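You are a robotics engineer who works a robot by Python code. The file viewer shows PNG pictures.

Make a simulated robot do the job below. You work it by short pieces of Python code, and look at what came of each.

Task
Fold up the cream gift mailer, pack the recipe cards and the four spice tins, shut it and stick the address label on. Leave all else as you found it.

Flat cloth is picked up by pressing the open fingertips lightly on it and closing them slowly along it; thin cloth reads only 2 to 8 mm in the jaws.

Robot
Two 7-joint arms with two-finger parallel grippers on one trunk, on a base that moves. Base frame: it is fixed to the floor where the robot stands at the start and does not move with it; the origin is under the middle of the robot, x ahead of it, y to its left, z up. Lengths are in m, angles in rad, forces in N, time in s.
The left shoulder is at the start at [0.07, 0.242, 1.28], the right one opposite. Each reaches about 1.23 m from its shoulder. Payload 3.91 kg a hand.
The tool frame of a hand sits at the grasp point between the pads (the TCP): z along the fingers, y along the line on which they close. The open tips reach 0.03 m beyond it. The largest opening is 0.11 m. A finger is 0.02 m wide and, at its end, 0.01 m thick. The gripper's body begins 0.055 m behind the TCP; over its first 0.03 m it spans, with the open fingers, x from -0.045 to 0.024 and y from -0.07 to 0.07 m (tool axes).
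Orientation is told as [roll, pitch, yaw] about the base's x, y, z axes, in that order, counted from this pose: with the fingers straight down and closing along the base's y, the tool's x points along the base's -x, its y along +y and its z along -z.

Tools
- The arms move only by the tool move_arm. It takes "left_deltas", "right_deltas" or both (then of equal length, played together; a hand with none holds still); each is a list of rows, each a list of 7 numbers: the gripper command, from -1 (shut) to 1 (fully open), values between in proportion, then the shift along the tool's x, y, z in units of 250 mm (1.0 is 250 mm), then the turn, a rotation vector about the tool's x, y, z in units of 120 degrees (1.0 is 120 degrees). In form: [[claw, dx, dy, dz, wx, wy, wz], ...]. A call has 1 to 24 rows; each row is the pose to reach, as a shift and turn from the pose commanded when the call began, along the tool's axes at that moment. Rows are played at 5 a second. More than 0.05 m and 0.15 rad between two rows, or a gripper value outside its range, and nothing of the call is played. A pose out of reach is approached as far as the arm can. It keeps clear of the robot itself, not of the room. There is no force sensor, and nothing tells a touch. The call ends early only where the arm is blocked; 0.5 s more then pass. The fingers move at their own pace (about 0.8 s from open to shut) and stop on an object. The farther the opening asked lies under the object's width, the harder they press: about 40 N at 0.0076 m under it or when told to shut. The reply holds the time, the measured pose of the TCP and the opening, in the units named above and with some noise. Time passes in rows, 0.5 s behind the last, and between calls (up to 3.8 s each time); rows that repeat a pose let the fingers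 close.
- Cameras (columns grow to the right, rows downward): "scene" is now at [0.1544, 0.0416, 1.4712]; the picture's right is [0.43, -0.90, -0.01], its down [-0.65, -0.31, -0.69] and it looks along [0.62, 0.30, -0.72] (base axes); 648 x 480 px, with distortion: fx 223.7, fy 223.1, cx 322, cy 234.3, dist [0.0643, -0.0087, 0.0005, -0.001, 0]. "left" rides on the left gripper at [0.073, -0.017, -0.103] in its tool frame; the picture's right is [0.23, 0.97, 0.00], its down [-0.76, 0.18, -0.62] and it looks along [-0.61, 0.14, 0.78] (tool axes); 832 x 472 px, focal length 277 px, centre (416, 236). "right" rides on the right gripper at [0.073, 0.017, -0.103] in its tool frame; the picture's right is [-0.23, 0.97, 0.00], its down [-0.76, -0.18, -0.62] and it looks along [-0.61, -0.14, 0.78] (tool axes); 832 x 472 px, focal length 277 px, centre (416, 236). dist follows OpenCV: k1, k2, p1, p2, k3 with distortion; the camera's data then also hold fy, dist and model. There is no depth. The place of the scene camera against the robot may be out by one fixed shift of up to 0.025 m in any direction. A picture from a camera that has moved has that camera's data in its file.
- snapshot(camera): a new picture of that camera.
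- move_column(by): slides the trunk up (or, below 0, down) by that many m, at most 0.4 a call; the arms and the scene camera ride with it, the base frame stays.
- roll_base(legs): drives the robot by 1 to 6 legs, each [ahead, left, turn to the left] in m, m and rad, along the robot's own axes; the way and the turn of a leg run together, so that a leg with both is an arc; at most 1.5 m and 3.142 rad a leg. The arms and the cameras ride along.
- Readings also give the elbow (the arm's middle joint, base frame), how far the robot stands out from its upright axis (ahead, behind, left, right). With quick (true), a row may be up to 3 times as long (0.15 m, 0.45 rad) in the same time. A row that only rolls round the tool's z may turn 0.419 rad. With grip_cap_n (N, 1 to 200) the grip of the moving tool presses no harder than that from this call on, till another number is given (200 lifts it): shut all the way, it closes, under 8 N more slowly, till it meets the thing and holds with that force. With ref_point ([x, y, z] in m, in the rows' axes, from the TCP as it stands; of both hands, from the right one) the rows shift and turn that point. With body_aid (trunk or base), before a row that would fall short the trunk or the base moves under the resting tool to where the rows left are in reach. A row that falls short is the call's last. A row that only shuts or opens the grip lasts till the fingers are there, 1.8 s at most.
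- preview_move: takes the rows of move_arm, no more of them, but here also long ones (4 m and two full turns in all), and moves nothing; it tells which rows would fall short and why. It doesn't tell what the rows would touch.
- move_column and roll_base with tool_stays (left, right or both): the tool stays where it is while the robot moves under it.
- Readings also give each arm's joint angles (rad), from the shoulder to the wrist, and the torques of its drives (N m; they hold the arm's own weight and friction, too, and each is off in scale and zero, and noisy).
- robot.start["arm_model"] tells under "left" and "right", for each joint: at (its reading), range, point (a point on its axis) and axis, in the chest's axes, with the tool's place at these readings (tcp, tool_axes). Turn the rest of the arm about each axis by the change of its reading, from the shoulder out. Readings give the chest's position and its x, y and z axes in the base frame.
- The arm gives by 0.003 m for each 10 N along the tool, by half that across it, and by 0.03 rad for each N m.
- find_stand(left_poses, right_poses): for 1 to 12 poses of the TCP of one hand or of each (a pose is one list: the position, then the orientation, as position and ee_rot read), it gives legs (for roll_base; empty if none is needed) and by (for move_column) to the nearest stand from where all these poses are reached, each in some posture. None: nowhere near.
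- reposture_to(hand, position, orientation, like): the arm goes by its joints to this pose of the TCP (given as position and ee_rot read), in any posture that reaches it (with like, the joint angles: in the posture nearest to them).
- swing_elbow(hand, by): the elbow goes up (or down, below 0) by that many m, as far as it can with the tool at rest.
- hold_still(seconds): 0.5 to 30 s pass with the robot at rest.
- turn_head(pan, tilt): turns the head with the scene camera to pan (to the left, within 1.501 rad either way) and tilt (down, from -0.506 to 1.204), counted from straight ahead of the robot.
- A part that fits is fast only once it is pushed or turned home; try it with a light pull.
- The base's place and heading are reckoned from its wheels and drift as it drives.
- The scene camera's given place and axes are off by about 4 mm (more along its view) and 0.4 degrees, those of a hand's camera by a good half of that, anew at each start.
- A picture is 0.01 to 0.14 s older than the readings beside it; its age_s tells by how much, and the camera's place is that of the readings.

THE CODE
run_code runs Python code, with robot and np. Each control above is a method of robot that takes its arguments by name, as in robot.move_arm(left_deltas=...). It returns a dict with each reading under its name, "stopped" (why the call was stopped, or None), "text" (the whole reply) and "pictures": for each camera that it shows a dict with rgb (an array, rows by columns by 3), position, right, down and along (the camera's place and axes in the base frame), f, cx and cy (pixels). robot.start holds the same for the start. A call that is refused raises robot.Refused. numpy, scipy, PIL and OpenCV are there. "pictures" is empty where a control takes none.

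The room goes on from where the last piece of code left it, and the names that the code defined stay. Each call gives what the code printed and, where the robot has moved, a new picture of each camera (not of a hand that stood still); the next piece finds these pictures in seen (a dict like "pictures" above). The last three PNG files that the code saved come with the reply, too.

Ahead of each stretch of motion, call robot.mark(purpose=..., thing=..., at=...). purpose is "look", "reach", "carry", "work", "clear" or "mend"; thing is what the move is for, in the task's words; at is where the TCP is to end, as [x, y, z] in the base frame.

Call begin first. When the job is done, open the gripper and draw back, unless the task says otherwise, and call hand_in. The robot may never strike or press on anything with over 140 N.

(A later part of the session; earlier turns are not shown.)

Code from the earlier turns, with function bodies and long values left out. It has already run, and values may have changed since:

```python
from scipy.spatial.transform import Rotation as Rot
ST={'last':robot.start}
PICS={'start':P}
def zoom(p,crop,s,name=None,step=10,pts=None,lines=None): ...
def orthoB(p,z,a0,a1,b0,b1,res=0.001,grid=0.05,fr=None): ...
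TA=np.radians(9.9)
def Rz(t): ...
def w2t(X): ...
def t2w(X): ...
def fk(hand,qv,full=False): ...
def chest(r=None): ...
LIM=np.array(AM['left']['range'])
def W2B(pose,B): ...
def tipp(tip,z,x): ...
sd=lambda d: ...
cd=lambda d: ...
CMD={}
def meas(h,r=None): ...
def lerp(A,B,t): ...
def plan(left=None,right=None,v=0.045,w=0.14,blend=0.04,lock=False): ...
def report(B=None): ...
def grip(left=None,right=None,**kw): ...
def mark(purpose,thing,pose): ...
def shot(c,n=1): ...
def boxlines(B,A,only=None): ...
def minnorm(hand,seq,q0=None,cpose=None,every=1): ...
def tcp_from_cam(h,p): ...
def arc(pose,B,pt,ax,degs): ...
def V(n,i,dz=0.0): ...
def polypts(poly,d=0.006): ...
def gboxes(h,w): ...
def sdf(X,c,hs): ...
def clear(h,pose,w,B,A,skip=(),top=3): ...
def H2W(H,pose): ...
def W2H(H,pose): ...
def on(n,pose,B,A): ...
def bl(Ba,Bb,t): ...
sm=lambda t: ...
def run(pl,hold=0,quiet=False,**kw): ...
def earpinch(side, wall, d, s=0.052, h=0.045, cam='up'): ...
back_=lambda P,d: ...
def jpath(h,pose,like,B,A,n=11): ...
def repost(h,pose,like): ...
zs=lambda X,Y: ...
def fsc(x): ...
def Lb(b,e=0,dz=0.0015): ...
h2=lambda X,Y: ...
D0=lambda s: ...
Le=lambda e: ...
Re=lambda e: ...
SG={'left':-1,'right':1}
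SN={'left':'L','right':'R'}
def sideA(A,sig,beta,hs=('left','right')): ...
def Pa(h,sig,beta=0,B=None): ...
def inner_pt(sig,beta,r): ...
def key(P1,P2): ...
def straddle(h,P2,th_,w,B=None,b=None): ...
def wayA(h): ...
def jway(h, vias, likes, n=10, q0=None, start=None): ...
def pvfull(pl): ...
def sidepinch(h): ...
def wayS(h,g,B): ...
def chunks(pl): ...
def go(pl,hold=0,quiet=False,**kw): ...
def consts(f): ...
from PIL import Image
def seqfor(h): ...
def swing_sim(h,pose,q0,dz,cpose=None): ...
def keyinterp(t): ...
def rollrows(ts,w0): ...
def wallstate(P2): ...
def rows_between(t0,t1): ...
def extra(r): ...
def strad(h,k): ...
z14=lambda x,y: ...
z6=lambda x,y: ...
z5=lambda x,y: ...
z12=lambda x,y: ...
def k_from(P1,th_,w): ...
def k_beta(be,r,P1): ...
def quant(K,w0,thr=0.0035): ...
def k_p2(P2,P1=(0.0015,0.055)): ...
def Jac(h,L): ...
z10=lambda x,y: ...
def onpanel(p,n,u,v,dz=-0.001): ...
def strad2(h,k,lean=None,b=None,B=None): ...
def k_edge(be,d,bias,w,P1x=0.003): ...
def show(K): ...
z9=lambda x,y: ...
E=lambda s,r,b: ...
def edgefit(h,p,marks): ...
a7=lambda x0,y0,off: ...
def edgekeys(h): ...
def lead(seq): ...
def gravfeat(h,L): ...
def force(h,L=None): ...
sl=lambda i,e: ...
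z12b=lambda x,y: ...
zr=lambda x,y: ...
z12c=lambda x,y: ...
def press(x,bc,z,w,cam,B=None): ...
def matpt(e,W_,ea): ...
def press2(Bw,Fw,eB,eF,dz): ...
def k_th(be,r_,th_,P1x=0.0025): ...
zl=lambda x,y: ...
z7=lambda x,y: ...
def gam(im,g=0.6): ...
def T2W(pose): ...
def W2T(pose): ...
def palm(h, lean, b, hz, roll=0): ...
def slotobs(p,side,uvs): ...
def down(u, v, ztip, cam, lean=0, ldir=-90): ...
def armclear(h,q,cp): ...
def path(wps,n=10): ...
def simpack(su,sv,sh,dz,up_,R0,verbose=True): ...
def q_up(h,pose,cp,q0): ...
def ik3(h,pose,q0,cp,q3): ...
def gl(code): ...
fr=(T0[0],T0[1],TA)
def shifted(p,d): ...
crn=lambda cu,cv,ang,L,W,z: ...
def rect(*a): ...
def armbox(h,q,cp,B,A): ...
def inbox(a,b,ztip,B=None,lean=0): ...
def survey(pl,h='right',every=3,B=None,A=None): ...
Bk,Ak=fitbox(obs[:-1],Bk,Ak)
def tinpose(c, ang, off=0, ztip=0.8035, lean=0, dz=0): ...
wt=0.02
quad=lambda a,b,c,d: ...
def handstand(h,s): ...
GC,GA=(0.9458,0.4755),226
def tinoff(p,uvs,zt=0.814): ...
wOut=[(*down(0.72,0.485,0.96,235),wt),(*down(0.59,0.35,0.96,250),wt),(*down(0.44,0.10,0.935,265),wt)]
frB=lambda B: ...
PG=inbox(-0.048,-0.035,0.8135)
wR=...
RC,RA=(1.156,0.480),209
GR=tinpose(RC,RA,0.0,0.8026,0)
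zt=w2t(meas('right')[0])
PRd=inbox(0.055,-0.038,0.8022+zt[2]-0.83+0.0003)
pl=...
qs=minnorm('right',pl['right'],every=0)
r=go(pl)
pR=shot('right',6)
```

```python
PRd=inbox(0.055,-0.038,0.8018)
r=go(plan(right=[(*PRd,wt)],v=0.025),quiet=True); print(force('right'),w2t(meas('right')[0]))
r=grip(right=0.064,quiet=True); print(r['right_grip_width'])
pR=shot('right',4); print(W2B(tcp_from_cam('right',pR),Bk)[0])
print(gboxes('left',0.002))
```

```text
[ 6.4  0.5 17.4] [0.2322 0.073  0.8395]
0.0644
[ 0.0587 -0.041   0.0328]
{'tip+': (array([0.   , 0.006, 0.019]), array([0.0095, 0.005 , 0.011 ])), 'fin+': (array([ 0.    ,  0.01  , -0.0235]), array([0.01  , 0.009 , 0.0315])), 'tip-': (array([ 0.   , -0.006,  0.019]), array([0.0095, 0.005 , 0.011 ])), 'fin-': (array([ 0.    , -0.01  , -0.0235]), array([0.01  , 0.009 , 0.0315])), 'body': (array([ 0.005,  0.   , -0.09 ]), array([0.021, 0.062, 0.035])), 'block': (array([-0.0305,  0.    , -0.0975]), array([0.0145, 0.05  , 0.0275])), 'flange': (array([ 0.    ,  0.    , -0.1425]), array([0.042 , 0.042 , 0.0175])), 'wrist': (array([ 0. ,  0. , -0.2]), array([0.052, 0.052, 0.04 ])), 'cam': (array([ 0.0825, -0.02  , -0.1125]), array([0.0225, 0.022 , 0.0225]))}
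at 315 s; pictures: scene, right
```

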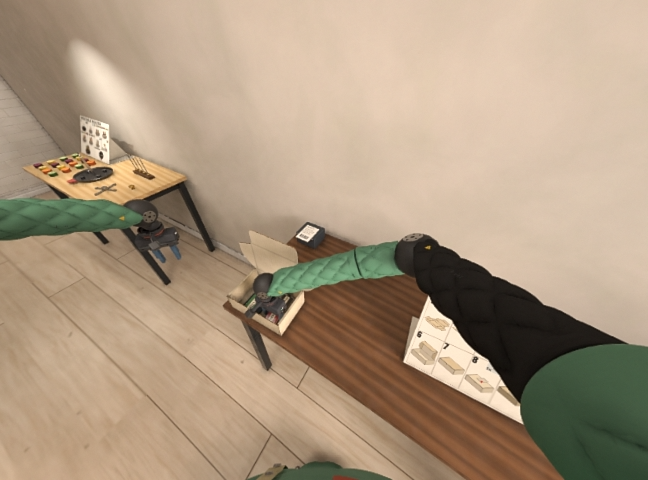

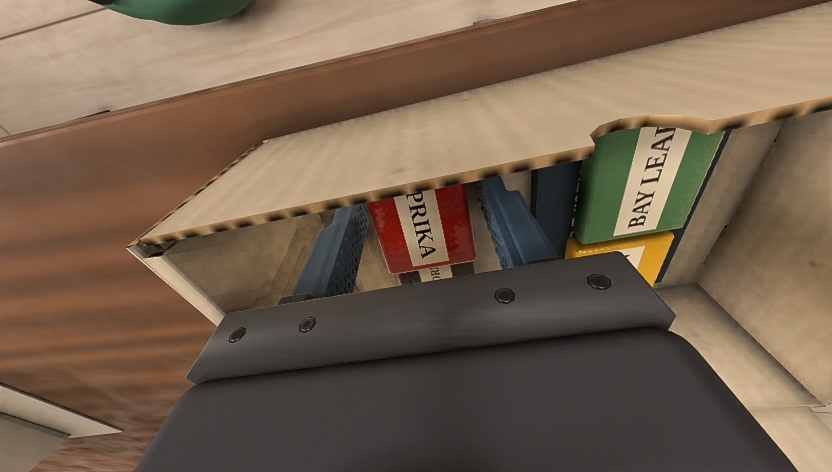

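```python
pR=shot('right',8); PICS['k9R']=pR
Image.fromarray(gam(zoom(pR,(320,150,560,310),6))).save('a.png')
Image.fromarray(gam(zoom(PICS['k8R'],(320,130,560,300),6))).save('b.png')
report(); print(force('right'))
```

```text
left tcp(table) [-0.1564 -0.0061  1.0497] err mm [-0.6  0.6 -1.3] deg [-0.1 -0.1  0. ] grip 0.0387 q [ 1.69  1.13 -2.2   1.6  -1.54  1.04 -2.35] tau [37.27, -3.22, 23.41, 1.79, 0.44, 0.33, -0.36] elbow [-0.07 -0.44  1.5 ]
right tcp(table) [0.2331 0.0741 0.8329] err mm [2.9 1.  1.1] deg [-0.1 -0.   0.1] grip 0.0644 q [ 1.13  0.09 -1.92  1.43 -2.    1.15 -1.12] tau [42.42, -7.2, 14.64, 6.14, 0.06, -0.4, -0.33] elbow [0.66 0.24 1.24]
clock 314.8 chest z 1.4892
[1.2 2.3 3.2]
at 315 s; pictures: a.png, b.png
```

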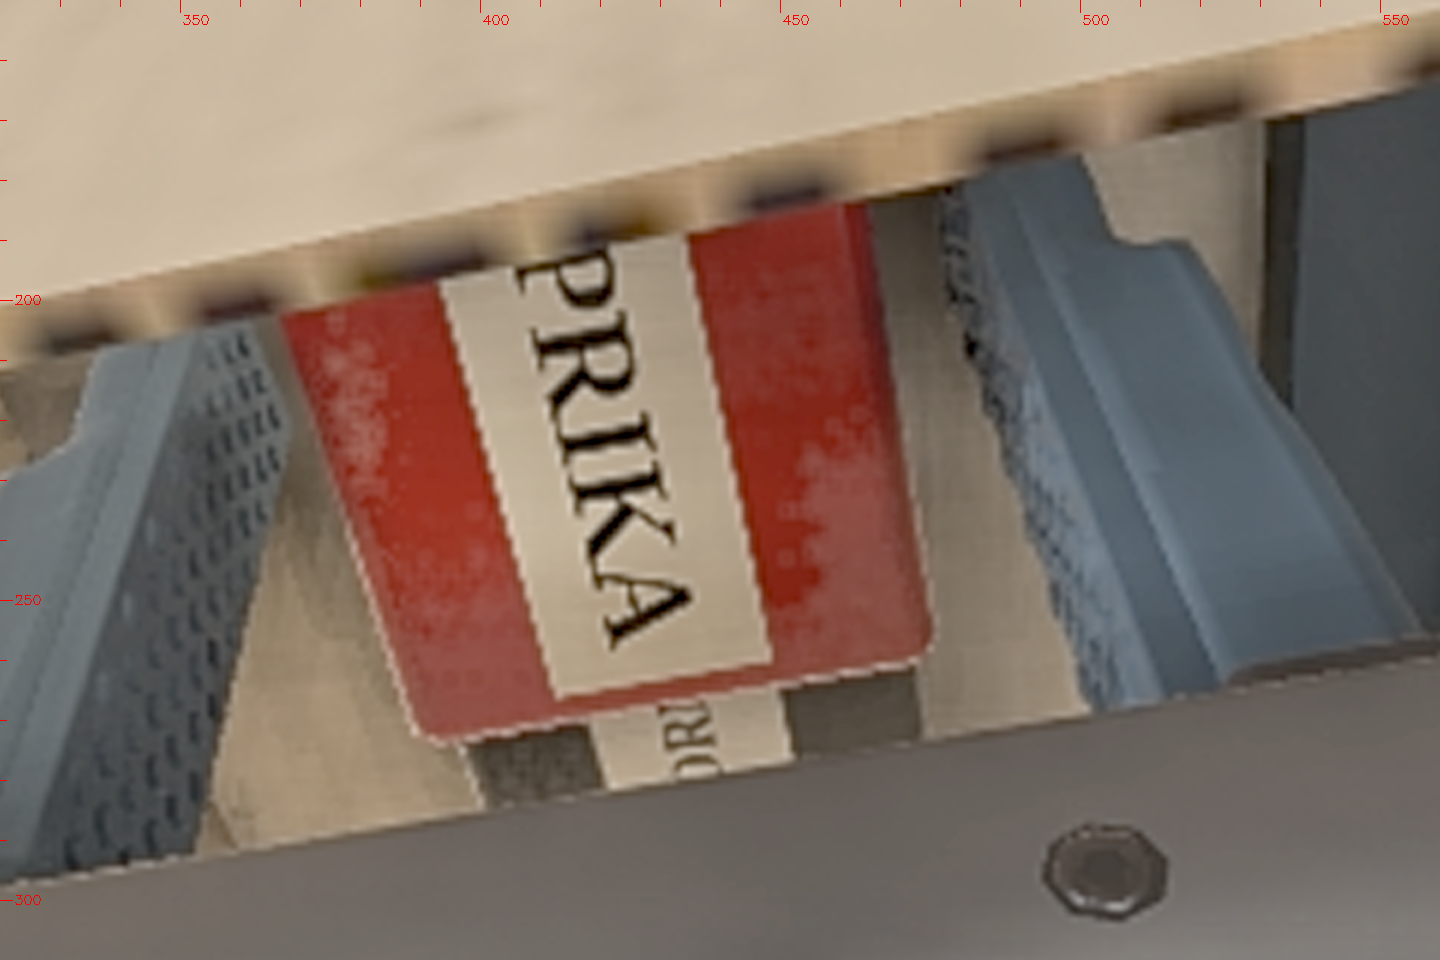

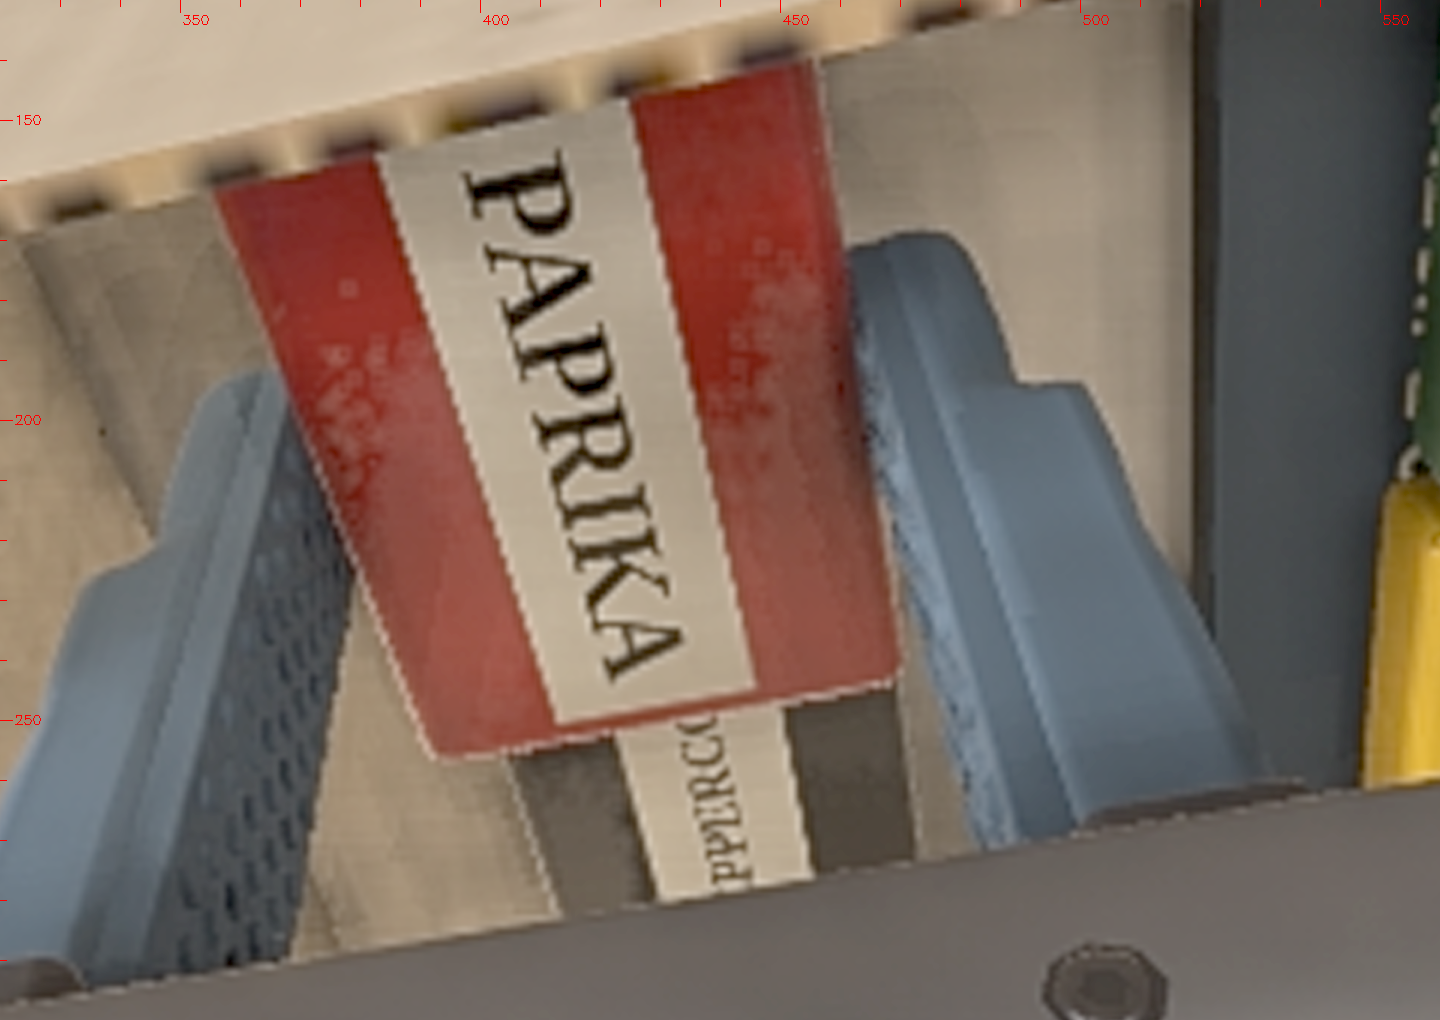

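```python
mark('mend','red spice tin',inbox(0.055,-0.032,0.8022))
r=go({'right':[(*inbox(0.056,-0.038,0.8085),wt)]*2},quiet=True,grip_cap_n=8); print(r['right_grip_width'])
if r['right_grip_width']>0.052: r=grip(right=wt,quiet=True); print(r['right_grip_width'])
r=go({'right':[(*inbox(0.056,b,z),wt) for b,z in((-0.0425,0.8085),(-0.0425,0.8045),(-0.0425,0.8015))]},quiet=True)
print(force('right'),w2t(meas('right')[0]))
pR=shot('right',6); print(W2B(tcp_from_cam('right',pR),Bk)[0])
Image.fromarray(gam(zoom(pR,(320,150,560,310),5))).save('a.png')
```

```text
0.0497
[2.5 2.4 4.8] [0.2333 0.0693 0.833 ]
[ 0.0575 -0.0444  0.0344]
at 317 s; pictures: scene, right, a.png
```

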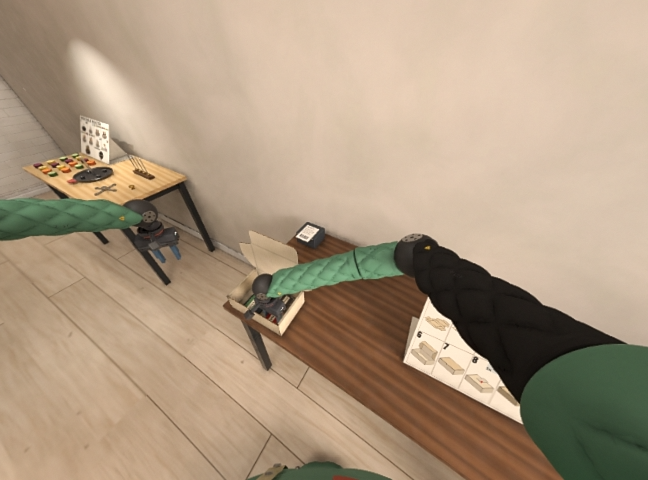

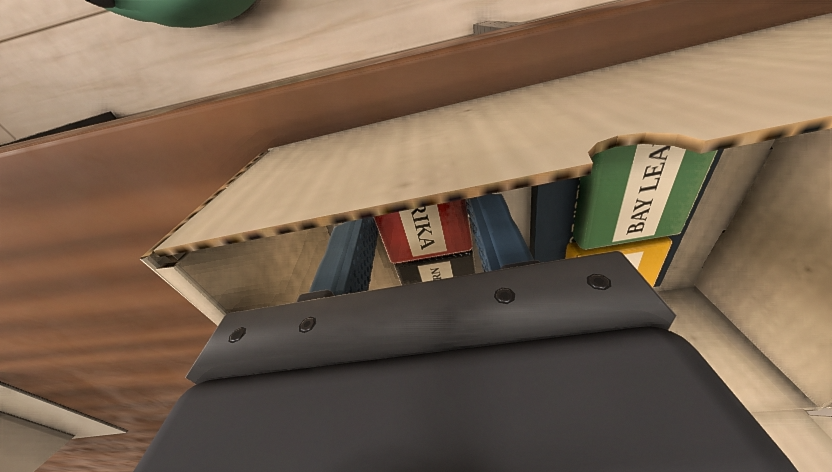

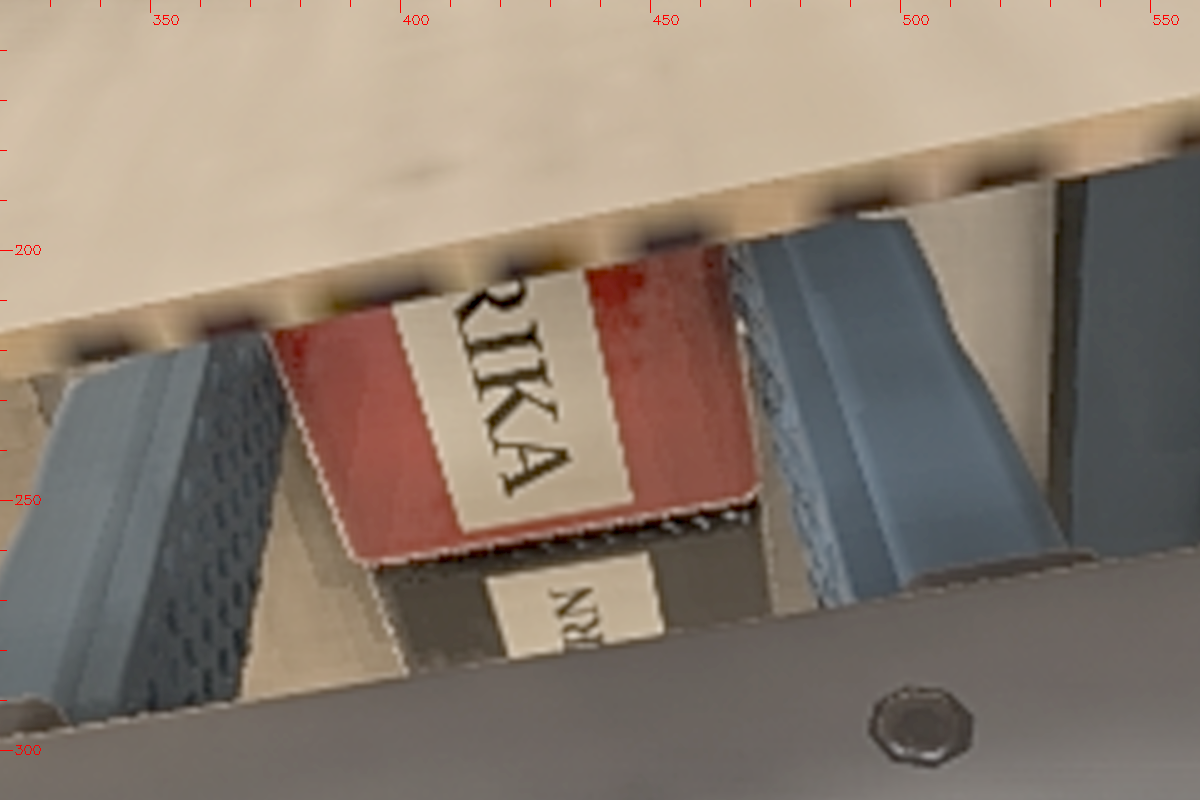

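```python
r=go({'right':[(*inbox(0.056,b,z),wt) for b,z in((-0.0395,0.8032),(-0.033,0.8032))]},quiet=True)
print(force('right'),w2t(meas('right')[0]))
r=grip(right=0.064,quiet=True,grip_cap_n=200); print(r['right_grip_width'])
pR=shot('right',6); print(W2B(tcp_from_cam('right',pR),Bk)[0])
Image.fromarray(gam(zoom(pR,(320,150,560,310),5))).save('a.png')
```

```text
[ 1.   0.5 -1.9] [0.2329 0.0773 0.8337]
0.0648
[ 0.0574 -0.0354  0.0335]
at 319 s; pictures: scene, right, a.png
```

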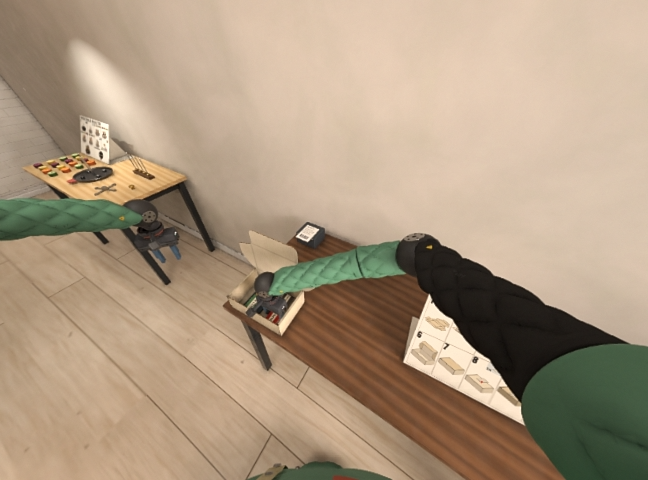

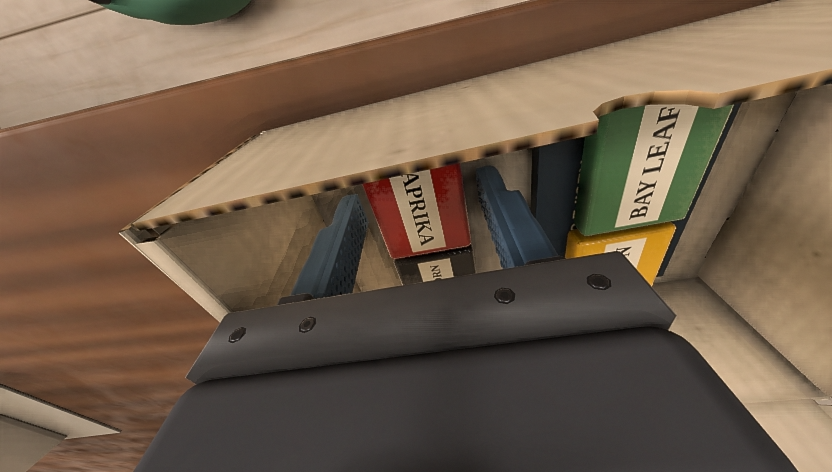

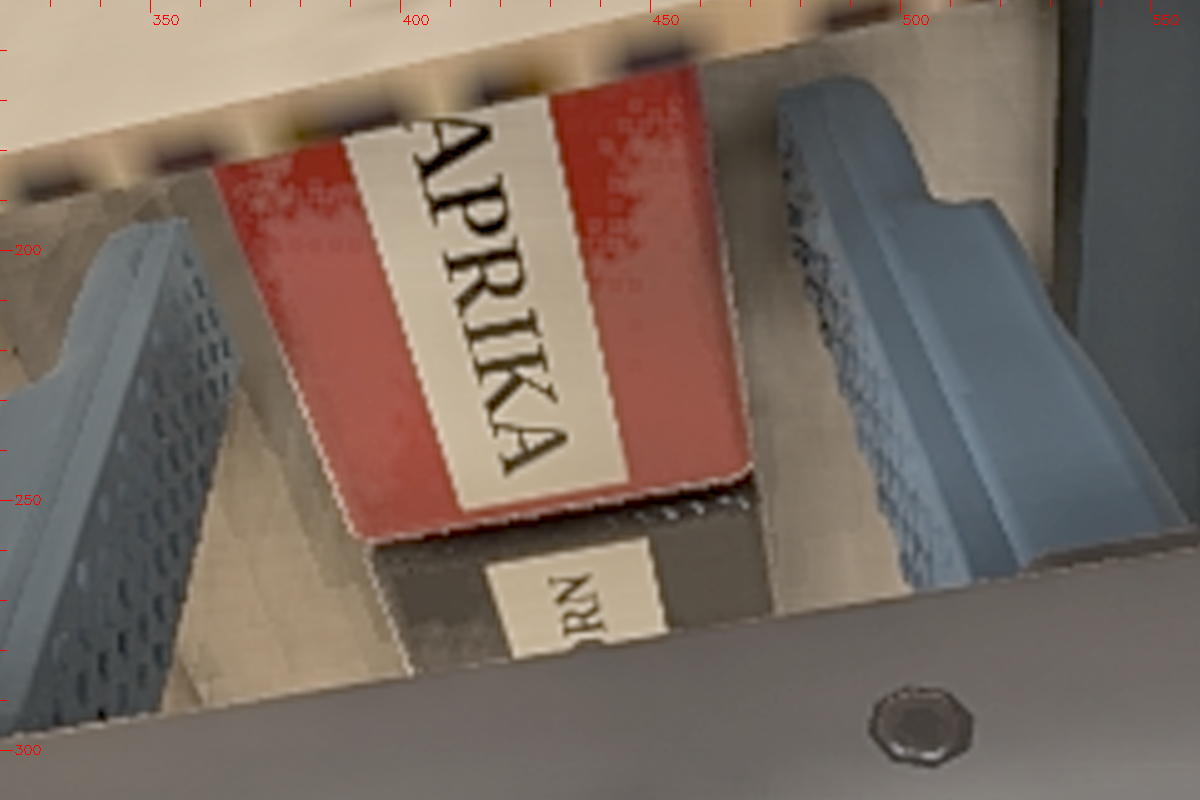

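```python
def AA(th=0,lid=0,tau=0,A=None): return dict(A or Ak,dL=th,dR=th,lid=lid,tuck=tau)
W0,S0,LAM=0.052,0.105,8
def flap(h,th,lid,B=None,lam=None,s0=None,back=0):
    s=SG[h]; lam=LAM if lam is None else lam
    p,R=tipp([s*(0.1178+W0),0.1614+(S0 if s0 is None else s0),0],[-s*sd(lam),-cd(lam),0],[s*cd(lam),-sd(lam),0])
    return on('d'+SN[h],(p-back*R[:,2],R),B or Bk,AA(th,lid))
OV,RT=0.016,0.056
def tuckp(tau,lid,B=None,back=0,yaw=0):
    p,R=tipp([-0.1129+OV,0.3208+RT,0],[cd(yaw),-sd(yaw),0],[sd(yaw),cd(yaw),0]); return on('tuck',(p-back*R[:,2],R),B or Bk,AA(90,lid,tau))
def labelp(u,v,z,az,tilt=0,camside=-1):
    zz=np.array([cd(az)*cd(tilt),sd(az)*cd(tilt),-sd(tilt)]); return T2W(tipp([u,v,z],zz,camside*np.array([-sd(az),cd(az),0])))
def simseq(h,stages,q,cp,verbose=True):
    cur=None
    for n,seq in stages:
        if cur is None: pp,RR=fk(h,q); cur=(cp[0]+cp[1]@pp,cp[1]@RR)
        pth=path([cur]+seq,8 if len(seq)<4 else 2); qs=np.array(minnorm(h,pth,q,cp,every=0)); q=qs[-1]; cur=seq[-1]
        err=max(np.linalg.norm(cp[0]+cp[1]@fk(h,qq)[0]-p_[0])+0.3*Rot.from_matrix((cp[1]@fk(h,qq)[1]).T@p_[1]).magnitude() for qq,p_ in zip(qs,pth))
        mg=np.minimum(qs-LIM[:,0],LIM[:,1]-qs).min(0); el=w2t(cp[0]+cp[1]@fk(h,q,True)[2][3])
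        if verbose: print('%-8s'%n,np.round(q,2),'err %.3f'%err,'margin J%d %.2f'%(mg.argmin()+1,mg.min()),'min|q6| %.2f'%abs(qs[:,5]).min(),np.round(el,2))
    return q
def stagesL(B=None):
    return [('pre',[flap('left',0,0,B,back=0.05)]),('grip',[flap('left',0,0,B)]),('fold',[flap('left',t,0,B) for t in np.linspace(0,100,8)]),('lid',[flap('left',97,l,B) for l in np.linspace(0,45,5)]),
     ('out',[flap('left',97,45,B,back=0.05)]),('side',[tuckp(0,45,B,0.04)]),('tuck',[tuckp(t,45,B) for t in np.linspace(0,88,8)]),('top',[labelp(0.11,0.07,0.89,0,15)]),
     ('mid',[labelp(-0.02,0.25,0.92,30)]),('label',[labelp(0.095,0.48,0.874,55)]),('place',[labelp(0.13,0.3,0.95,55),labelp(0.15,0.065,0.897,55)])]
def stagesR(B=None):
    return [('up',[inbox(0.06,-0.036,0.93)]),('pre',[flap('right',0,0,B,back=0.05)]),('grip',[flap('right',0,0,B)]),('fold',[flap('right',t,0,B) for t in np.linspace(0,100,8)]),('lid',[flap('right',97,l,B) for l in np.linspace(0,45,5)]),
     ('push',[inbox(0.0,-0.08,0.9,lean=40)])]
c0=chest()
for dz in(0,-0.2,-0.35):
    cpx=(c0[0]+[0,0,dz],c0[1]); print('=== trunk',dz)
    for h,st in(('left',stagesL()),('right',stagesR())):
        q=np.array(ST['last'][h+'_joint angles'])
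        if dz: q=minnorm(h,[(CMD[h][0]+[0,0,dz*(1-x)],CMD[h][1]) for x in np.linspace(0,1,10)],q,cpx,every=0)[-1]
        print(h); simseq(h,st,q,cpx)
```

```text
=== trunk 0
left
pre      [ 1.71  0.76 -2.52  1.63 -2.84  0.05 -3.  ] err 0.290 margin J7 0.00 min|q6| 0.05 [-0.05 -0.26  1.52]
grip     [ 1.65  0.74 -2.52  1.57 -2.86  0.01 -3.  ] err 0.287 margin J5 0.00 min|q6| 0.01 [-0.05 -0.24  1.49]
fold     [ 1.76  0.72 -2.42  1.73 -1.62  0.76 -2.47] err 0.270 margin J5 0.00 min|q6| 0.01 [-0.04 -0.24  1.54]
lid      [ 0.55  1.12 -1.19  1.88 -2.84  0.4  -2.19] err 0.000 margin J5 0.03 min|q6| 0.40 [-0.02 -0.54  1.27]
out      [ 0.52  1.21 -1.16  1.98 -2.85  0.4  -2.15] err 0.000 margin J5 0.01 min|q6| 0.40 [-0.03 -0.57  1.3 ]
side     [ 0.54  0.73 -0.59  1.15 -0.76  1.96 -2.51] err 0.014 margin J7 0.03 min|q6| 0.37 [ 0.04 -0.4   1.15]
tuck     [ 0.21  0.28  0.21  1.5  -1.07  1.98 -2.99] err 0.319 margin J7 0.01 min|q6| 1.89 [ 0.26 -0.38  0.99]
top      [ 0.3   0.42 -0.14  1.31 -1.41  1.98 -2.99] err 0.299 margin J7 0.01 min|q6| 1.98 [ 0.18 -0.38  1.03]
mid      [ 0.5   0.25  0.15  0.9  -1.49  1.81 -2.99] err 0.165 margin J7 0.01 min|q6| 1.81 [ 0.2  -0.25  1.05]
label    [ 0.58  0.13 -0.13  0.82 -1.54  1.04 -2.99] err 0.169 margin J7 0.01 min|q6| 1.04 [ 0.25 -0.18  1.06]
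place    [-0.01 -0.03  0.45  1.6  -1.65  1.58 -2.99] err 0.140 margin J7 0.01 min|q6| 1.03 [ 0.45 -0.4   0.95]
right
up       [ 1.25  0.14 -1.85  1.6  -1.91  1.26 -1.09] err 0.000 margin J2 0.50 min|q6| 1.16 [0.66 0.27 1.31]
pre      [ 1.51  0.47 -1.96  1.85 -1.77  1.04 -2.77] err 0.000 margin J7 0.23 min|q6| 1.04 [0.82 0.35 1.45]
grip     [ 1.45  0.44 -1.98  1.79 -1.82  1.   -2.77] err 0.000 margin J7 0.23 min|q6| 1.00 [0.81 0.34 1.42]
fold     [ 1.31  0.27 -1.8   1.71 -1.96  1.38 -0.94] err 0.000 margin J7 0.23 min|q6| 1.00 [0.72 0.31 1.35]
lid      [ 1.28 -0.04 -2.16  1.7  -2.51  1.79 -0.49] err 0.000 margin J6 0.21 min|q6| 1.37 [0.58 0.23 1.32]
push     [ 1.23 -0.19 -2.08  1.46 -2.39  1.62 -0.73] err 0.000 margin J2 0.21 min|q6| 1.62 [0.52 0.17 1.3 ]
=== trunk -0.2
left
pre      [ 1.99  0.81 -2.55  1.81 -2.78  0.08 -2.91] err 0.369 margin J3 0.02 min|q6| 0.08 [-0.05 -0.3   1.42]
grip     [ 1.92  0.8  -2.55  1.72 -2.86 -0.06 -2.91] err 0.361 margin J5 0.00 min|q6| 0.06 [-0.05 -0.29  1.39]
fold     [ 1.71  0.95 -1.91  1.86 -1.63  1.25 -2.55] err 0.343 margin J5 0.00 min|q6| 0.06 [-0.07 -0.34  1.32]
lid      [ 1.38  1.3  -1.84  2.14 -2.62  0.49 -2.08] err 0.000 margin J5 0.24 min|q6| 0.49 [-0.07 -0.53  1.24]
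out      [ 1.43  1.39 -1.86  2.22 -2.54  0.5  -2.16] err 0.000 margin J5 0.25 min|q6| 0.49 [-0.06 -0.58  1.26]
side     [ 1.43  1.07 -1.85  1.43 -0.07  1.68 -2.73] err 0.000 margin J7 0.00 min|q6| 0.52 [-0.08 -0.41  1.24]
tuck     [ 0.32  0.34  0.19  1.64 -0.93  1.96 -3.  ] err 0.183 margin J7 0.00 min|q6| 1.60 [ 0.2  -0.36  0.82]
top      [ 0.41  0.58 -0.24  1.48 -1.14  1.96 -3.  ] err 0.165 margin J7 0.00 min|q6| 1.96 [ 0.1  -0.39  0.88]
mid      [ 0.67  0.23  0.25  0.98 -1.51  1.9  -3.  ] err 0.015 margin J7 0.00 min|q6| 1.90 [ 0.17 -0.19  0.9 ]
label    [ 0.67  0.09 -0.04  0.96 -1.55  1.14 -3.  ] err 0.032 margin J7 0.00 min|q6| 1.14 [ 0.24 -0.14  0.89]
place    [-0.04  0.24  0.25  1.9  -1.42  1.32 -2.79] err 0.018 margin J7 0.00 min|q6| 1.14 [ 0.34 -0.48  0.76]
right
up       [ 1.45  0.19 -1.71  1.78 -1.72  1.44 -1.03] err 0.000 margin J2 0.57 min|q6| 1.34 [0.67 0.31 1.22]
pre      [ 1.59  0.54 -1.66  1.96 -1.61  1.34 -2.8 ] err 0.000 margin J7 0.21 min|q6| 1.34 [0.86 0.35 1.3 ]
grip     [ 1.54  0.53 -1.7   1.93 -1.67  1.3  -2.79] err 0.000 margin J7 0.21 min|q6| 1.30 [0.85 0.35 1.27]
fold     [ 1.51  0.31 -1.66  1.85 -1.74  1.55 -0.92] err 0.000 margin J7 0.21 min|q6| 1.30 [0.73 0.33 1.26]
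lid      [ 1.57 -0.01 -2.03  1.95 -2.25  1.89 -0.48] err 0.000 margin J6 0.12 min|q6| 1.54 [0.58 0.26 1.28]
push     [ 1.51 -0.15 -1.94  1.7  -2.15  1.74 -0.71] err 0.000 margin J6 0.14 min|q6| 1.74 [0.52 0.21 1.25]
=== trunk -0.35
left
pre      [ 1.24  0.74 -0.84  1.93 -1.39  2.01 -2.92] err 0.556 margin J6 0.00 min|q6| 1.53 [-0.04 -0.25  1.03]
grip     [ 1.21  0.75 -0.9   1.97 -1.49  2.01 -2.92] err 0.558 margin J6 0.00 min|q6| 2.01 [-0.04 -0.26  1.01]
fold     [ 1.64  0.98 -1.53  1.87 -1.57  1.57 -2.58] err 0.558 margin J6 0.00 min|q6| 1.51 [-0.07 -0.36  1.16]
lid      [ 1.36  1.37 -1.51  2.23 -2.18  0.69 -2.4 ] err 0.000 margin J4 0.28 min|q6| 0.69 [-0.06 -0.57  1.11]
out      [ 1.39  1.46 -1.49  2.3  -2.09  0.71 -2.46] err 0.000 margin J4 0.22 min|q6| 0.69 [-0.05 -0.61  1.12]
side     [ 1.36  1.14 -1.47  1.53 -0.1   1.68 -2.42] err 0.000 margin J7 0.23 min|q6| 0.80 [-0.08 -0.45  1.09]
tuck     [ 0.46  0.4   0.16  1.69 -0.82  1.95 -2.99] err 0.094 margin J7 0.01 min|q6| 1.60 [ 0.15 -0.32  0.71]
top      [ 0.52  0.62 -0.21  1.6  -0.99  1.97 -2.79] err 0.077 margin J7 0.02 min|q6| 1.95 [ 0.07 -0.37  0.77]
mid      [ 0.72  0.48 -0.13  1.17 -1.09  1.65 -2.83] err 0.000 margin J6 0.08 min|q6| 1.65 [ 0.08 -0.25  0.8 ]
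label    [ 0.75  0.21 -0.23  1.12 -1.41  1.05 -2.83] err 0.000 margin J7 0.17 min|q6| 1.05 [ 0.18 -0.15  0.78]
place    [ 0.02  0.55  0.12  2.08 -1.28  1.03 -2.54] err 0.000 margin J7 0.22 min|q6| 1.00 [ 0.19 -0.53  0.68]
right
up       [ 1.59  0.2  -1.57  1.82 -1.55  1.56 -1.03] err 0.000 margin J6 0.44 min|q6| 1.47 [0.68 0.31 1.15]
pre      [ 1.63  0.54 -1.42  1.94 -1.47  1.57 -2.8 ] err 0.000 margin J7 0.20 min|q6| 1.56 [0.85 0.35 1.18]
grip     [ 1.58  0.53 -1.46  1.94 -1.53  1.53 -2.8 ] err 0.000 margin J7 0.20 min|q6| 1.53 [0.85 0.35 1.15]
fold     [ 1.65  0.31 -1.54  1.85 -1.56  1.67 -0.93] err 0.000 margin J7 0.21 min|q6| 1.53 [0.73 0.33 1.19]
lid      [ 1.78  0.03 -1.89  2.04 -2.05  1.92 -0.54] err 0.000 margin J6 0.08 min|q6| 1.67 [0.6  0.26 1.24]
push     [ 1.71 -0.12 -1.81  1.79 -1.96  1.81 -0.75] err 0.000 margin J6 0.10 min|q6| 1.81 [0.53 0.22 1.21]
at 319 s; pictures: none, as the robot has not moved
```

```python
FC={'left':dict(cam=-1,lam=16,s0=0.111),'right':dict(cam=1,lam=8,s0=0.105)}
def flap(h,th,lid,B=None,back=0):
    s=SG[h]; c=FC[h]; lam=c['lam']
    p,R=tipp([s*(0.1178+W0),0.1614+c['s0'],0],[-s*sd(lam),-cd(lam),0],c['cam']*np.array([s*cd(lam),-sd(lam),0]))
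    return on('d'+SN[h],(p-back*R[:,2],R),B or Bk,AA(th,lid))
def tuckp(tau,lid,B=None,back=0,yaw=0):
    p,R=tipp([-0.1129+OV,0.3208+RT,0],[cd(yaw),-sd(yaw),0],[-sd(yaw),-cd(yaw),0]); return on('tuck',(p-back*R[:,2],R),B or Bk,AA(90,lid,tau))
def stagesL(B=None):
    return [('pre',[flap('left',0,0,B,back=0.05)]),('grip',[flap('left',0,0,B)]),('fold',[flap('left',t,0,B) for t in np.linspace(0,100,8)]),('lid',[flap('left',97,l,B) for l in np.linspace(0,45,5)]),
     ('out',[flap('left',97,45,B,back=0.05)]),('side',[tuckp(0,45,B,0.04)]),('tuck',[tuckp(t,45,B) for t in np.linspace(0,88,8)]),('top',[labelp(0.11,0.07,0.89,10,15,1)]),
     ('mid',[labelp(-0.02,0.25,0.92,30,0,1)]),('label',[labelp(0.095,0.48,0.874,55,0,1)]),('place',[labelp(0.13,0.3,0.95,55,0,1),labelp(0.15,0.065,0.897,55,0,1)])]
for dz in(0,-0.15,-0.3):
    cpx=(c0[0]+[0,0,dz],c0[1]); print('=== trunk',dz)
    for h,st in(('left',stagesL()),):
        q=np.array(ST['last'][h+'_joint angles'])
        if dz: q=minnorm(h,[(CMD[h][0]+[0,0,dz*(1-x)],CMD[h][1]) for x in np.linspace(0,1,10)],q,cpx,every=0)[-1]
        print(h); simseq(h,st,q,cpx)
for h in('left','right'):
    for th,lid in((0,0),(30,0),(60,0),(80,0),(100,0),(97,25),(97,45)):
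        print(h,th,lid,clear(h,flap(h,th,lid),0.003,Bk,AA(th,lid),skip=('d'+SN[h],),top=3))
for tau in(0,45,80,88): print(tau,clear('left',tuckp(tau,45),0.003,Bk,AA(89,45,tau),skip=('tuck',),top=3))
```

```text
=== trunk 0
left
pre      [ 1.59  0.76 -2.08  1.35 -1.13  1.13 -1.66] err 0.000 margin J3 0.37 min|q6| 1.06 [-0.05 -0.25  1.48]
grip     [ 1.53  0.74 -2.09  1.33 -1.14  1.07 -1.65] err 0.000 margin J3 0.47 min|q6| 1.07 [-0.04 -0.23  1.45]
fold     [ 1.75  0.78 -2.4   1.8  -1.84  0.68  0.82] err 0.000 margin J3 0.15 min|q6| 0.63 [-0.05 -0.27  1.53]
lid      [ 0.17  1.02 -0.73  1.88 -2.83  0.34  0.73] err 0.000 margin J5 0.03 min|q6| 0.34 [ 0.04 -0.59  1.19]
out      [ 0.05  1.1  -0.64  1.98 -2.86  0.33  0.78] err 0.000 margin J5 0.00 min|q6| 0.33 [ 0.03 -0.63  1.22]
side     [ 0.8   0.89 -1.17  1.15 -0.45  1.82  0.41] err 0.000 margin J6 0.19 min|q6| 0.32 [-0.02 -0.39  1.24]
tuck     [ 0.59  0.76 -0.88  1.09 -0.67  1.85 -1.1 ] err 0.000 margin J6 0.16 min|q6| 1.73 [ 0.03 -0.39  1.16]
top      [ 0.62  0.8  -1.04  1.17 -0.77  1.49 -0.42] err 0.000 margin J6 0.20 min|q6| 1.49 [ 0.02 -0.4   1.17]
mid      [ 0.9   0.38 -0.93  0.22 -0.6   1.75 -0.53] err 0.009 margin J4 0.19 min|q6| 1.51 [ 0.11 -0.15  1.19]
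label    [ 0.89  0.14 -0.82  0.22 -0.52  1.16 -0.58] err 0.036 margin J4 0.19 min|q6| 1.16 [ 0.2  -0.08  1.17]
place    [ 0.1   0.83 -0.63  1.53 -0.39  0.8  -0.56] err 0.012 margin J4 0.19 min|q6| 0.76 [ 0.1  -0.56  1.11]
=== trunk -0.15
left
pre      [ 1.78  0.81 -2.06  1.44 -1.09  1.28 -1.59] err 0.000 margin J3 0.42 min|q6| 1.28 [-0.05 -0.28  1.4 ]
grip     [ 1.72  0.8  -2.08  1.45 -1.11  1.22 -1.58] err 0.000 margin J3 0.49 min|q6| 1.22 [-0.05 -0.27  1.38]
fold     [ 1.97  0.87 -2.36  1.91 -1.67  0.85  0.7 ] err 0.000 margin J3 0.21 min|q6| 0.83 [-0.06 -0.32  1.45]
lid      [ 0.58  1.26 -1.08  2.1  -2.86  0.44  1.05] err 0.000 margin J5 0.01 min|q6| 0.44 [-0.04 -0.58  1.18]
out      [ 0.46  1.36 -0.97  2.18 -2.86  0.43  1.07] err 0.000 margin J5 0.00 min|q6| 0.43 [-0.03 -0.62  1.22]
side     [ 0.92  1.02 -1.17  1.38 -0.34  1.74  0.59] err 0.000 margin J6 0.26 min|q6| 0.43 [-0.05 -0.43  1.16]
tuck     [ 0.64  0.91 -0.86  1.38 -0.53  1.75 -0.91] err 0.000 margin J6 0.25 min|q6| 1.66 [-0.01 -0.43  1.07]
top      [ 0.71  0.96 -1.06  1.45 -0.67  1.43 -0.24] err 0.000 margin J6 0.30 min|q6| 1.43 [-0.02 -0.44  1.09]
mid      [ 0.85  0.66 -0.94  0.86 -0.49  1.48 -0.25] err 0.000 margin J6 0.52 min|q6| 1.43 [ 0.02 -0.28  1.06]
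label    [ 0.87  0.35 -0.9   0.74 -0.51  0.9  -0.32] err 0.000 margin J6 0.60 min|q6| 0.90 [ 0.12 -0.15  1.02]
place    [ 0.13  1.02 -0.62  1.82 -0.32  0.63 -0.43] err 0.000 margin J4 0.69 min|q6| 0.59 [ 0.04 -0.59  1.04]
=== trunk -0.3
left
pre      [ 1.94  0.82 -2.03  1.45 -1.02  1.45 -1.56] err 0.000 margin J3 0.48 min|q6| 1.45 [-0.05 -0.3   1.31]
grip     [ 1.9   0.83 -2.05  1.49 -1.05  1.38 -1.54] err 0.000 margin J3 0.52 min|q6| 1.38 [-0.05 -0.29  1.3 ]
fold     [ 2.17  0.9  -2.32  1.94 -1.46  1.02  0.6 ] err 0.000 margin J3 0.25 min|q6| 1.01 [-0.05 -0.37  1.37]
lid      [ 1.84  1.35 -2.2   2.24 -2.74  0.45  1.27] err 0.000 margin J5 0.12 min|q6| 0.45 [-0.06 -0.56  1.2 ]
out      [ 1.94  1.47 -2.25  2.31 -2.59  0.47  1.08] err 0.000 margin J5 0.13 min|q6| 0.45 [-0.05 -0.62  1.2 ]
side     [ 1.81  1.06 -2.21  1.51  0.1   1.68  0.4 ] err 0.000 margin J3 0.25 min|q6| 0.48 [-0.08 -0.41  1.23]
tuck     [ 1.5   1.1  -1.9   1.55 -0.04  1.6  -1.11] err 0.000 margin J3 0.36 min|q6| 1.60 [-0.08 -0.42  1.15]
top      [ 1.62  1.07 -2.11  1.63 -0.15  1.26 -0.44] err 0.000 margin J6 0.45 min|q6| 1.26 [-0.08 -0.41  1.18]
mid      [ 1.45  0.84 -1.94  1.12  0.24  1.33 -0.45] err 0.000 margin J3 0.48 min|q6| 1.27 [-0.06 -0.29  1.13]
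label    [ 1.33  0.57 -1.78  1.06  0.47  0.72 -0.62] err 0.000 margin J3 0.64 min|q6| 0.72 [ 0.01 -0.16  1.07]
place    [ 1.18  1.33 -1.73  2.03  0.51  0.54 -0.94] err 0.000 margin J4 0.49 min|q6| 0.48 [-0.06 -0.56  1.12]
left 0 0 [(17, 'tuck', 'cam'), (42, 'lid', 'tip+'), (59, 'dL', 'body')]
left 30 0 [(19, 'tuck', 'cam'), (42, 'lid', 'tip+'), (59, 'dL', 'body')]
left 60 0 [(19, 'tuck', 'cam'), (42, 'lid', 'tip-'), (59, 'dL', 'body')]
left 80 0 [(19, 'tuck', 'cam'), (42, 'lid', 'tip+'), (59, 'dL', 'body')]
left 100 0 [(18, 'tuck', 'cam'), (39, 'lid', 'tip+'), (59, 'dL', 'body')]
left 97 25 [(18, 'tuck', 'cam'), (40, 'lid', 'tip+'), (59, 'dL', 'body')]
left 97 45 [(18, 'tuck', 'cam'), (33, 'iL', 'tip-'), (33, 'sL', 'tip-')]
right 0 0 [(25, 'tuck', 'block'), (41, 'lid', 'tip+'), (50, 'dR', 'body')]
right 30 0 [(24, 'tuck', 'block'), (41, 'lid', 'tip+'), (50, 'dR', 'body')]
right 60 0 [(23, 'tuck', 'block'), (41, 'lid', 'tip+'), (50, 'dR', 'body')]
right 80 0 [(21, 'tuck', 'block'), (41, 'lid', 'tip-'), (50, 'dR', 'body')]
right 100 0 [(11, 'tuck', 'block'), (39, 'lid', 'tip+'), (50, 'dR', 'body')]
right 97 25 [(14, 'tuck', 'block'), (40, 'lid', 'tip+'), (50, 'dR', 'body')]
right 97 45 [(14, 'tuck', 'block'), (30, 'iR', 'tip-'), (30, 'oR', 'tip-')]
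0 [(43, 'lid', 'fin+'), (49, 'dL', 'fin+'), (68, 'tuck', 'body')]
45 [(37, 'dL', 'fin-'), (43, 'lid', 'fin+'), (68, 'tuck', 'body')]
80 [(10, 'dL', 'fin-'), (45, 'lid', 'fin+'), (59, 'oL', 'body')]
88 [(3, 'dL', 'fin-'), (45, 'lid', 'fin+'), (55, 'iL', 'fin-')]
at 319 s; pictures: none, as the robot has not moved
```

```python
FC['left'].update(lam=14); FC['right'].update(lam=7)
preL=flap('left',0,0,back=0.06); preR=flap('right',0,0,back=0.06)
def offs(p,d): return (p[0]+Rz(TA)@np.array(d,float),p[1])
wL=[(offs(preL,[-0.06,-0.07,0.02])[0],lerp(CMD['left'],preL,0.7)[1],0.03),(*preL,0.03)]
wRr=[(*inbox(0.056,-0.034,0.85),0.064),(*inbox(0.075,-0.03,0.925),0.05),(offs(preR,[-0.02,-0.07,0.0])[0],lerp(inbox(0.06,-0.03,0.9),preR,0.7)[1],0.03),(*preR,0.03)]
pl=plan(left=wL,right=wRr); print(len(pl['left']),pvfull(pl))
for h in pl:
    print(h,[clear(h,s[:2],s[2],Bk,Ak,top=1)[0] for s in pl[h]])
qs=minnorm('right',pl['right'],every=0); print([armbox('right',q,chest(),Bk,Ak)[0] for q in qs])
```

```text
15 every row is in reach
left [(198, 'dL', 'body'), (184, 'dL', 'fin-'), (170, 'dL', 'fin-'), (156, 'dL', 'fin-'), (142, 'dL', 'tip-'), (128, 'dL', 'tip-'), (115, 'dL', 'tip-'), (103, 'dL', 'tip-'), (90, 'dL', 'tip-'), (77, 'dL', 'tip-'), (64, 'dL', 'tip-'), (53, 'dL', 'tip-'), (45, 'dL', 'tip-'), (39, 'dL', 'tip-'), (38, 'dL', 'tip+')]
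right [(13, 'iR', 'fin-'), (14, 'iR', 'fin-'), (31, 'iR', 'tip-'), (57, 'iR', 'tip-'), (51, 'tuck', 'block'), (44, 'tuck', 'block'), (39, 'tuck', 'block'), (35, 'tuck', 'block'), (36, 'tuck', 'block'), (40, 'tuck', 'block'), (36, 'dR', 'tip-'), (29, 'dR', 'tip-'), (24, 'dR', 'tip-'), (27, 'dR', 'tip-'), (30, 'dR', 'tip+')]
[0.055, 0.058, 0.068, 0.07, 0.072, 0.077, 0.084, 0.093, 0.104, 0.113, 0.12, 0.123, 0.123, 0.125, 0.127]
at 319 s; pictures: scene
```

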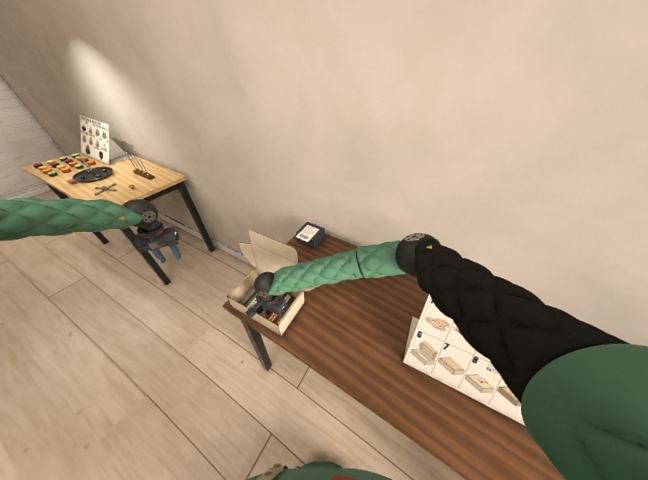

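```python
mark('reach','dust flaps of the lid',flap('right',0,0))
r=go(pl)
pL=shot('left',6); pR=shot('right',6); pS=shot('scene',8); PICS['f0']=dict(left=pL,right=pR,scene=pS)
only=('F','B','lid','tuck','dL','dR','oL','oR')
Image.fromarray(np.vstack([zoom(pL,(0,0,832,360),1.5,lines=boxlines(Bk,Ak,only)),zoom(pR,(0,0,832,360),1.5,lines=boxlines(Bk,Ak,only))])).save('a.png')
c0=chest()
for dz in(-0.2,-0.28):
    cpx=(c0[0]+[0,0,dz],c0[1])
    q=minnorm('right',[(CMD['right'][0]+[0,0,dz*(1-x)],CMD['right'][1]) for x in np.linspace(0,1,10)],None,cpx,every=0)[-1]; print(dz,np.round(q,2),armclear('right',q,cpx))
```

```text
left tcp(table) [-0.0167  0.1981  1.0787] err mm [ 2.4  2.4 -0.7] deg [-0.  0. -0.] grip 0.0308 q [ 1.63  0.79 -2.08  1.42 -1.19  1.13 -1.6 ] tau [48.65, -1.79, 23.65, 0.12, 0.89, 0.3, -0.35] elbow [-0.05 -0.26  1.49]
right tcp(table) [0.3551 0.2027 1.0756] err mm [ 2.  -1.1  0.2] deg [-0.1  0.1 -0.1] grip 0.0307 q [ 1.54  0.47 -1.96  1.9  -1.76  1.08 -2.74] tau [47.55, -0.98, 17.71, 1.82, -0.09, -0.44, -0.26] elbow [0.83 0.35 1.46]
clock 323.4 chest z 1.483
-0.2 [ 1.75  0.51 -1.81  1.95 -1.5   1.24 -2.8 ] ([0.212], array([0.85, 0.35, 1.36]))
-0.28 [ 1.82  0.52 -1.75  1.94 -1.39  1.32 -2.82] ([0.185], array([0.86, 0.34, 1.32]))
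at 323 s; pictures: scene, right, left, a.png
```

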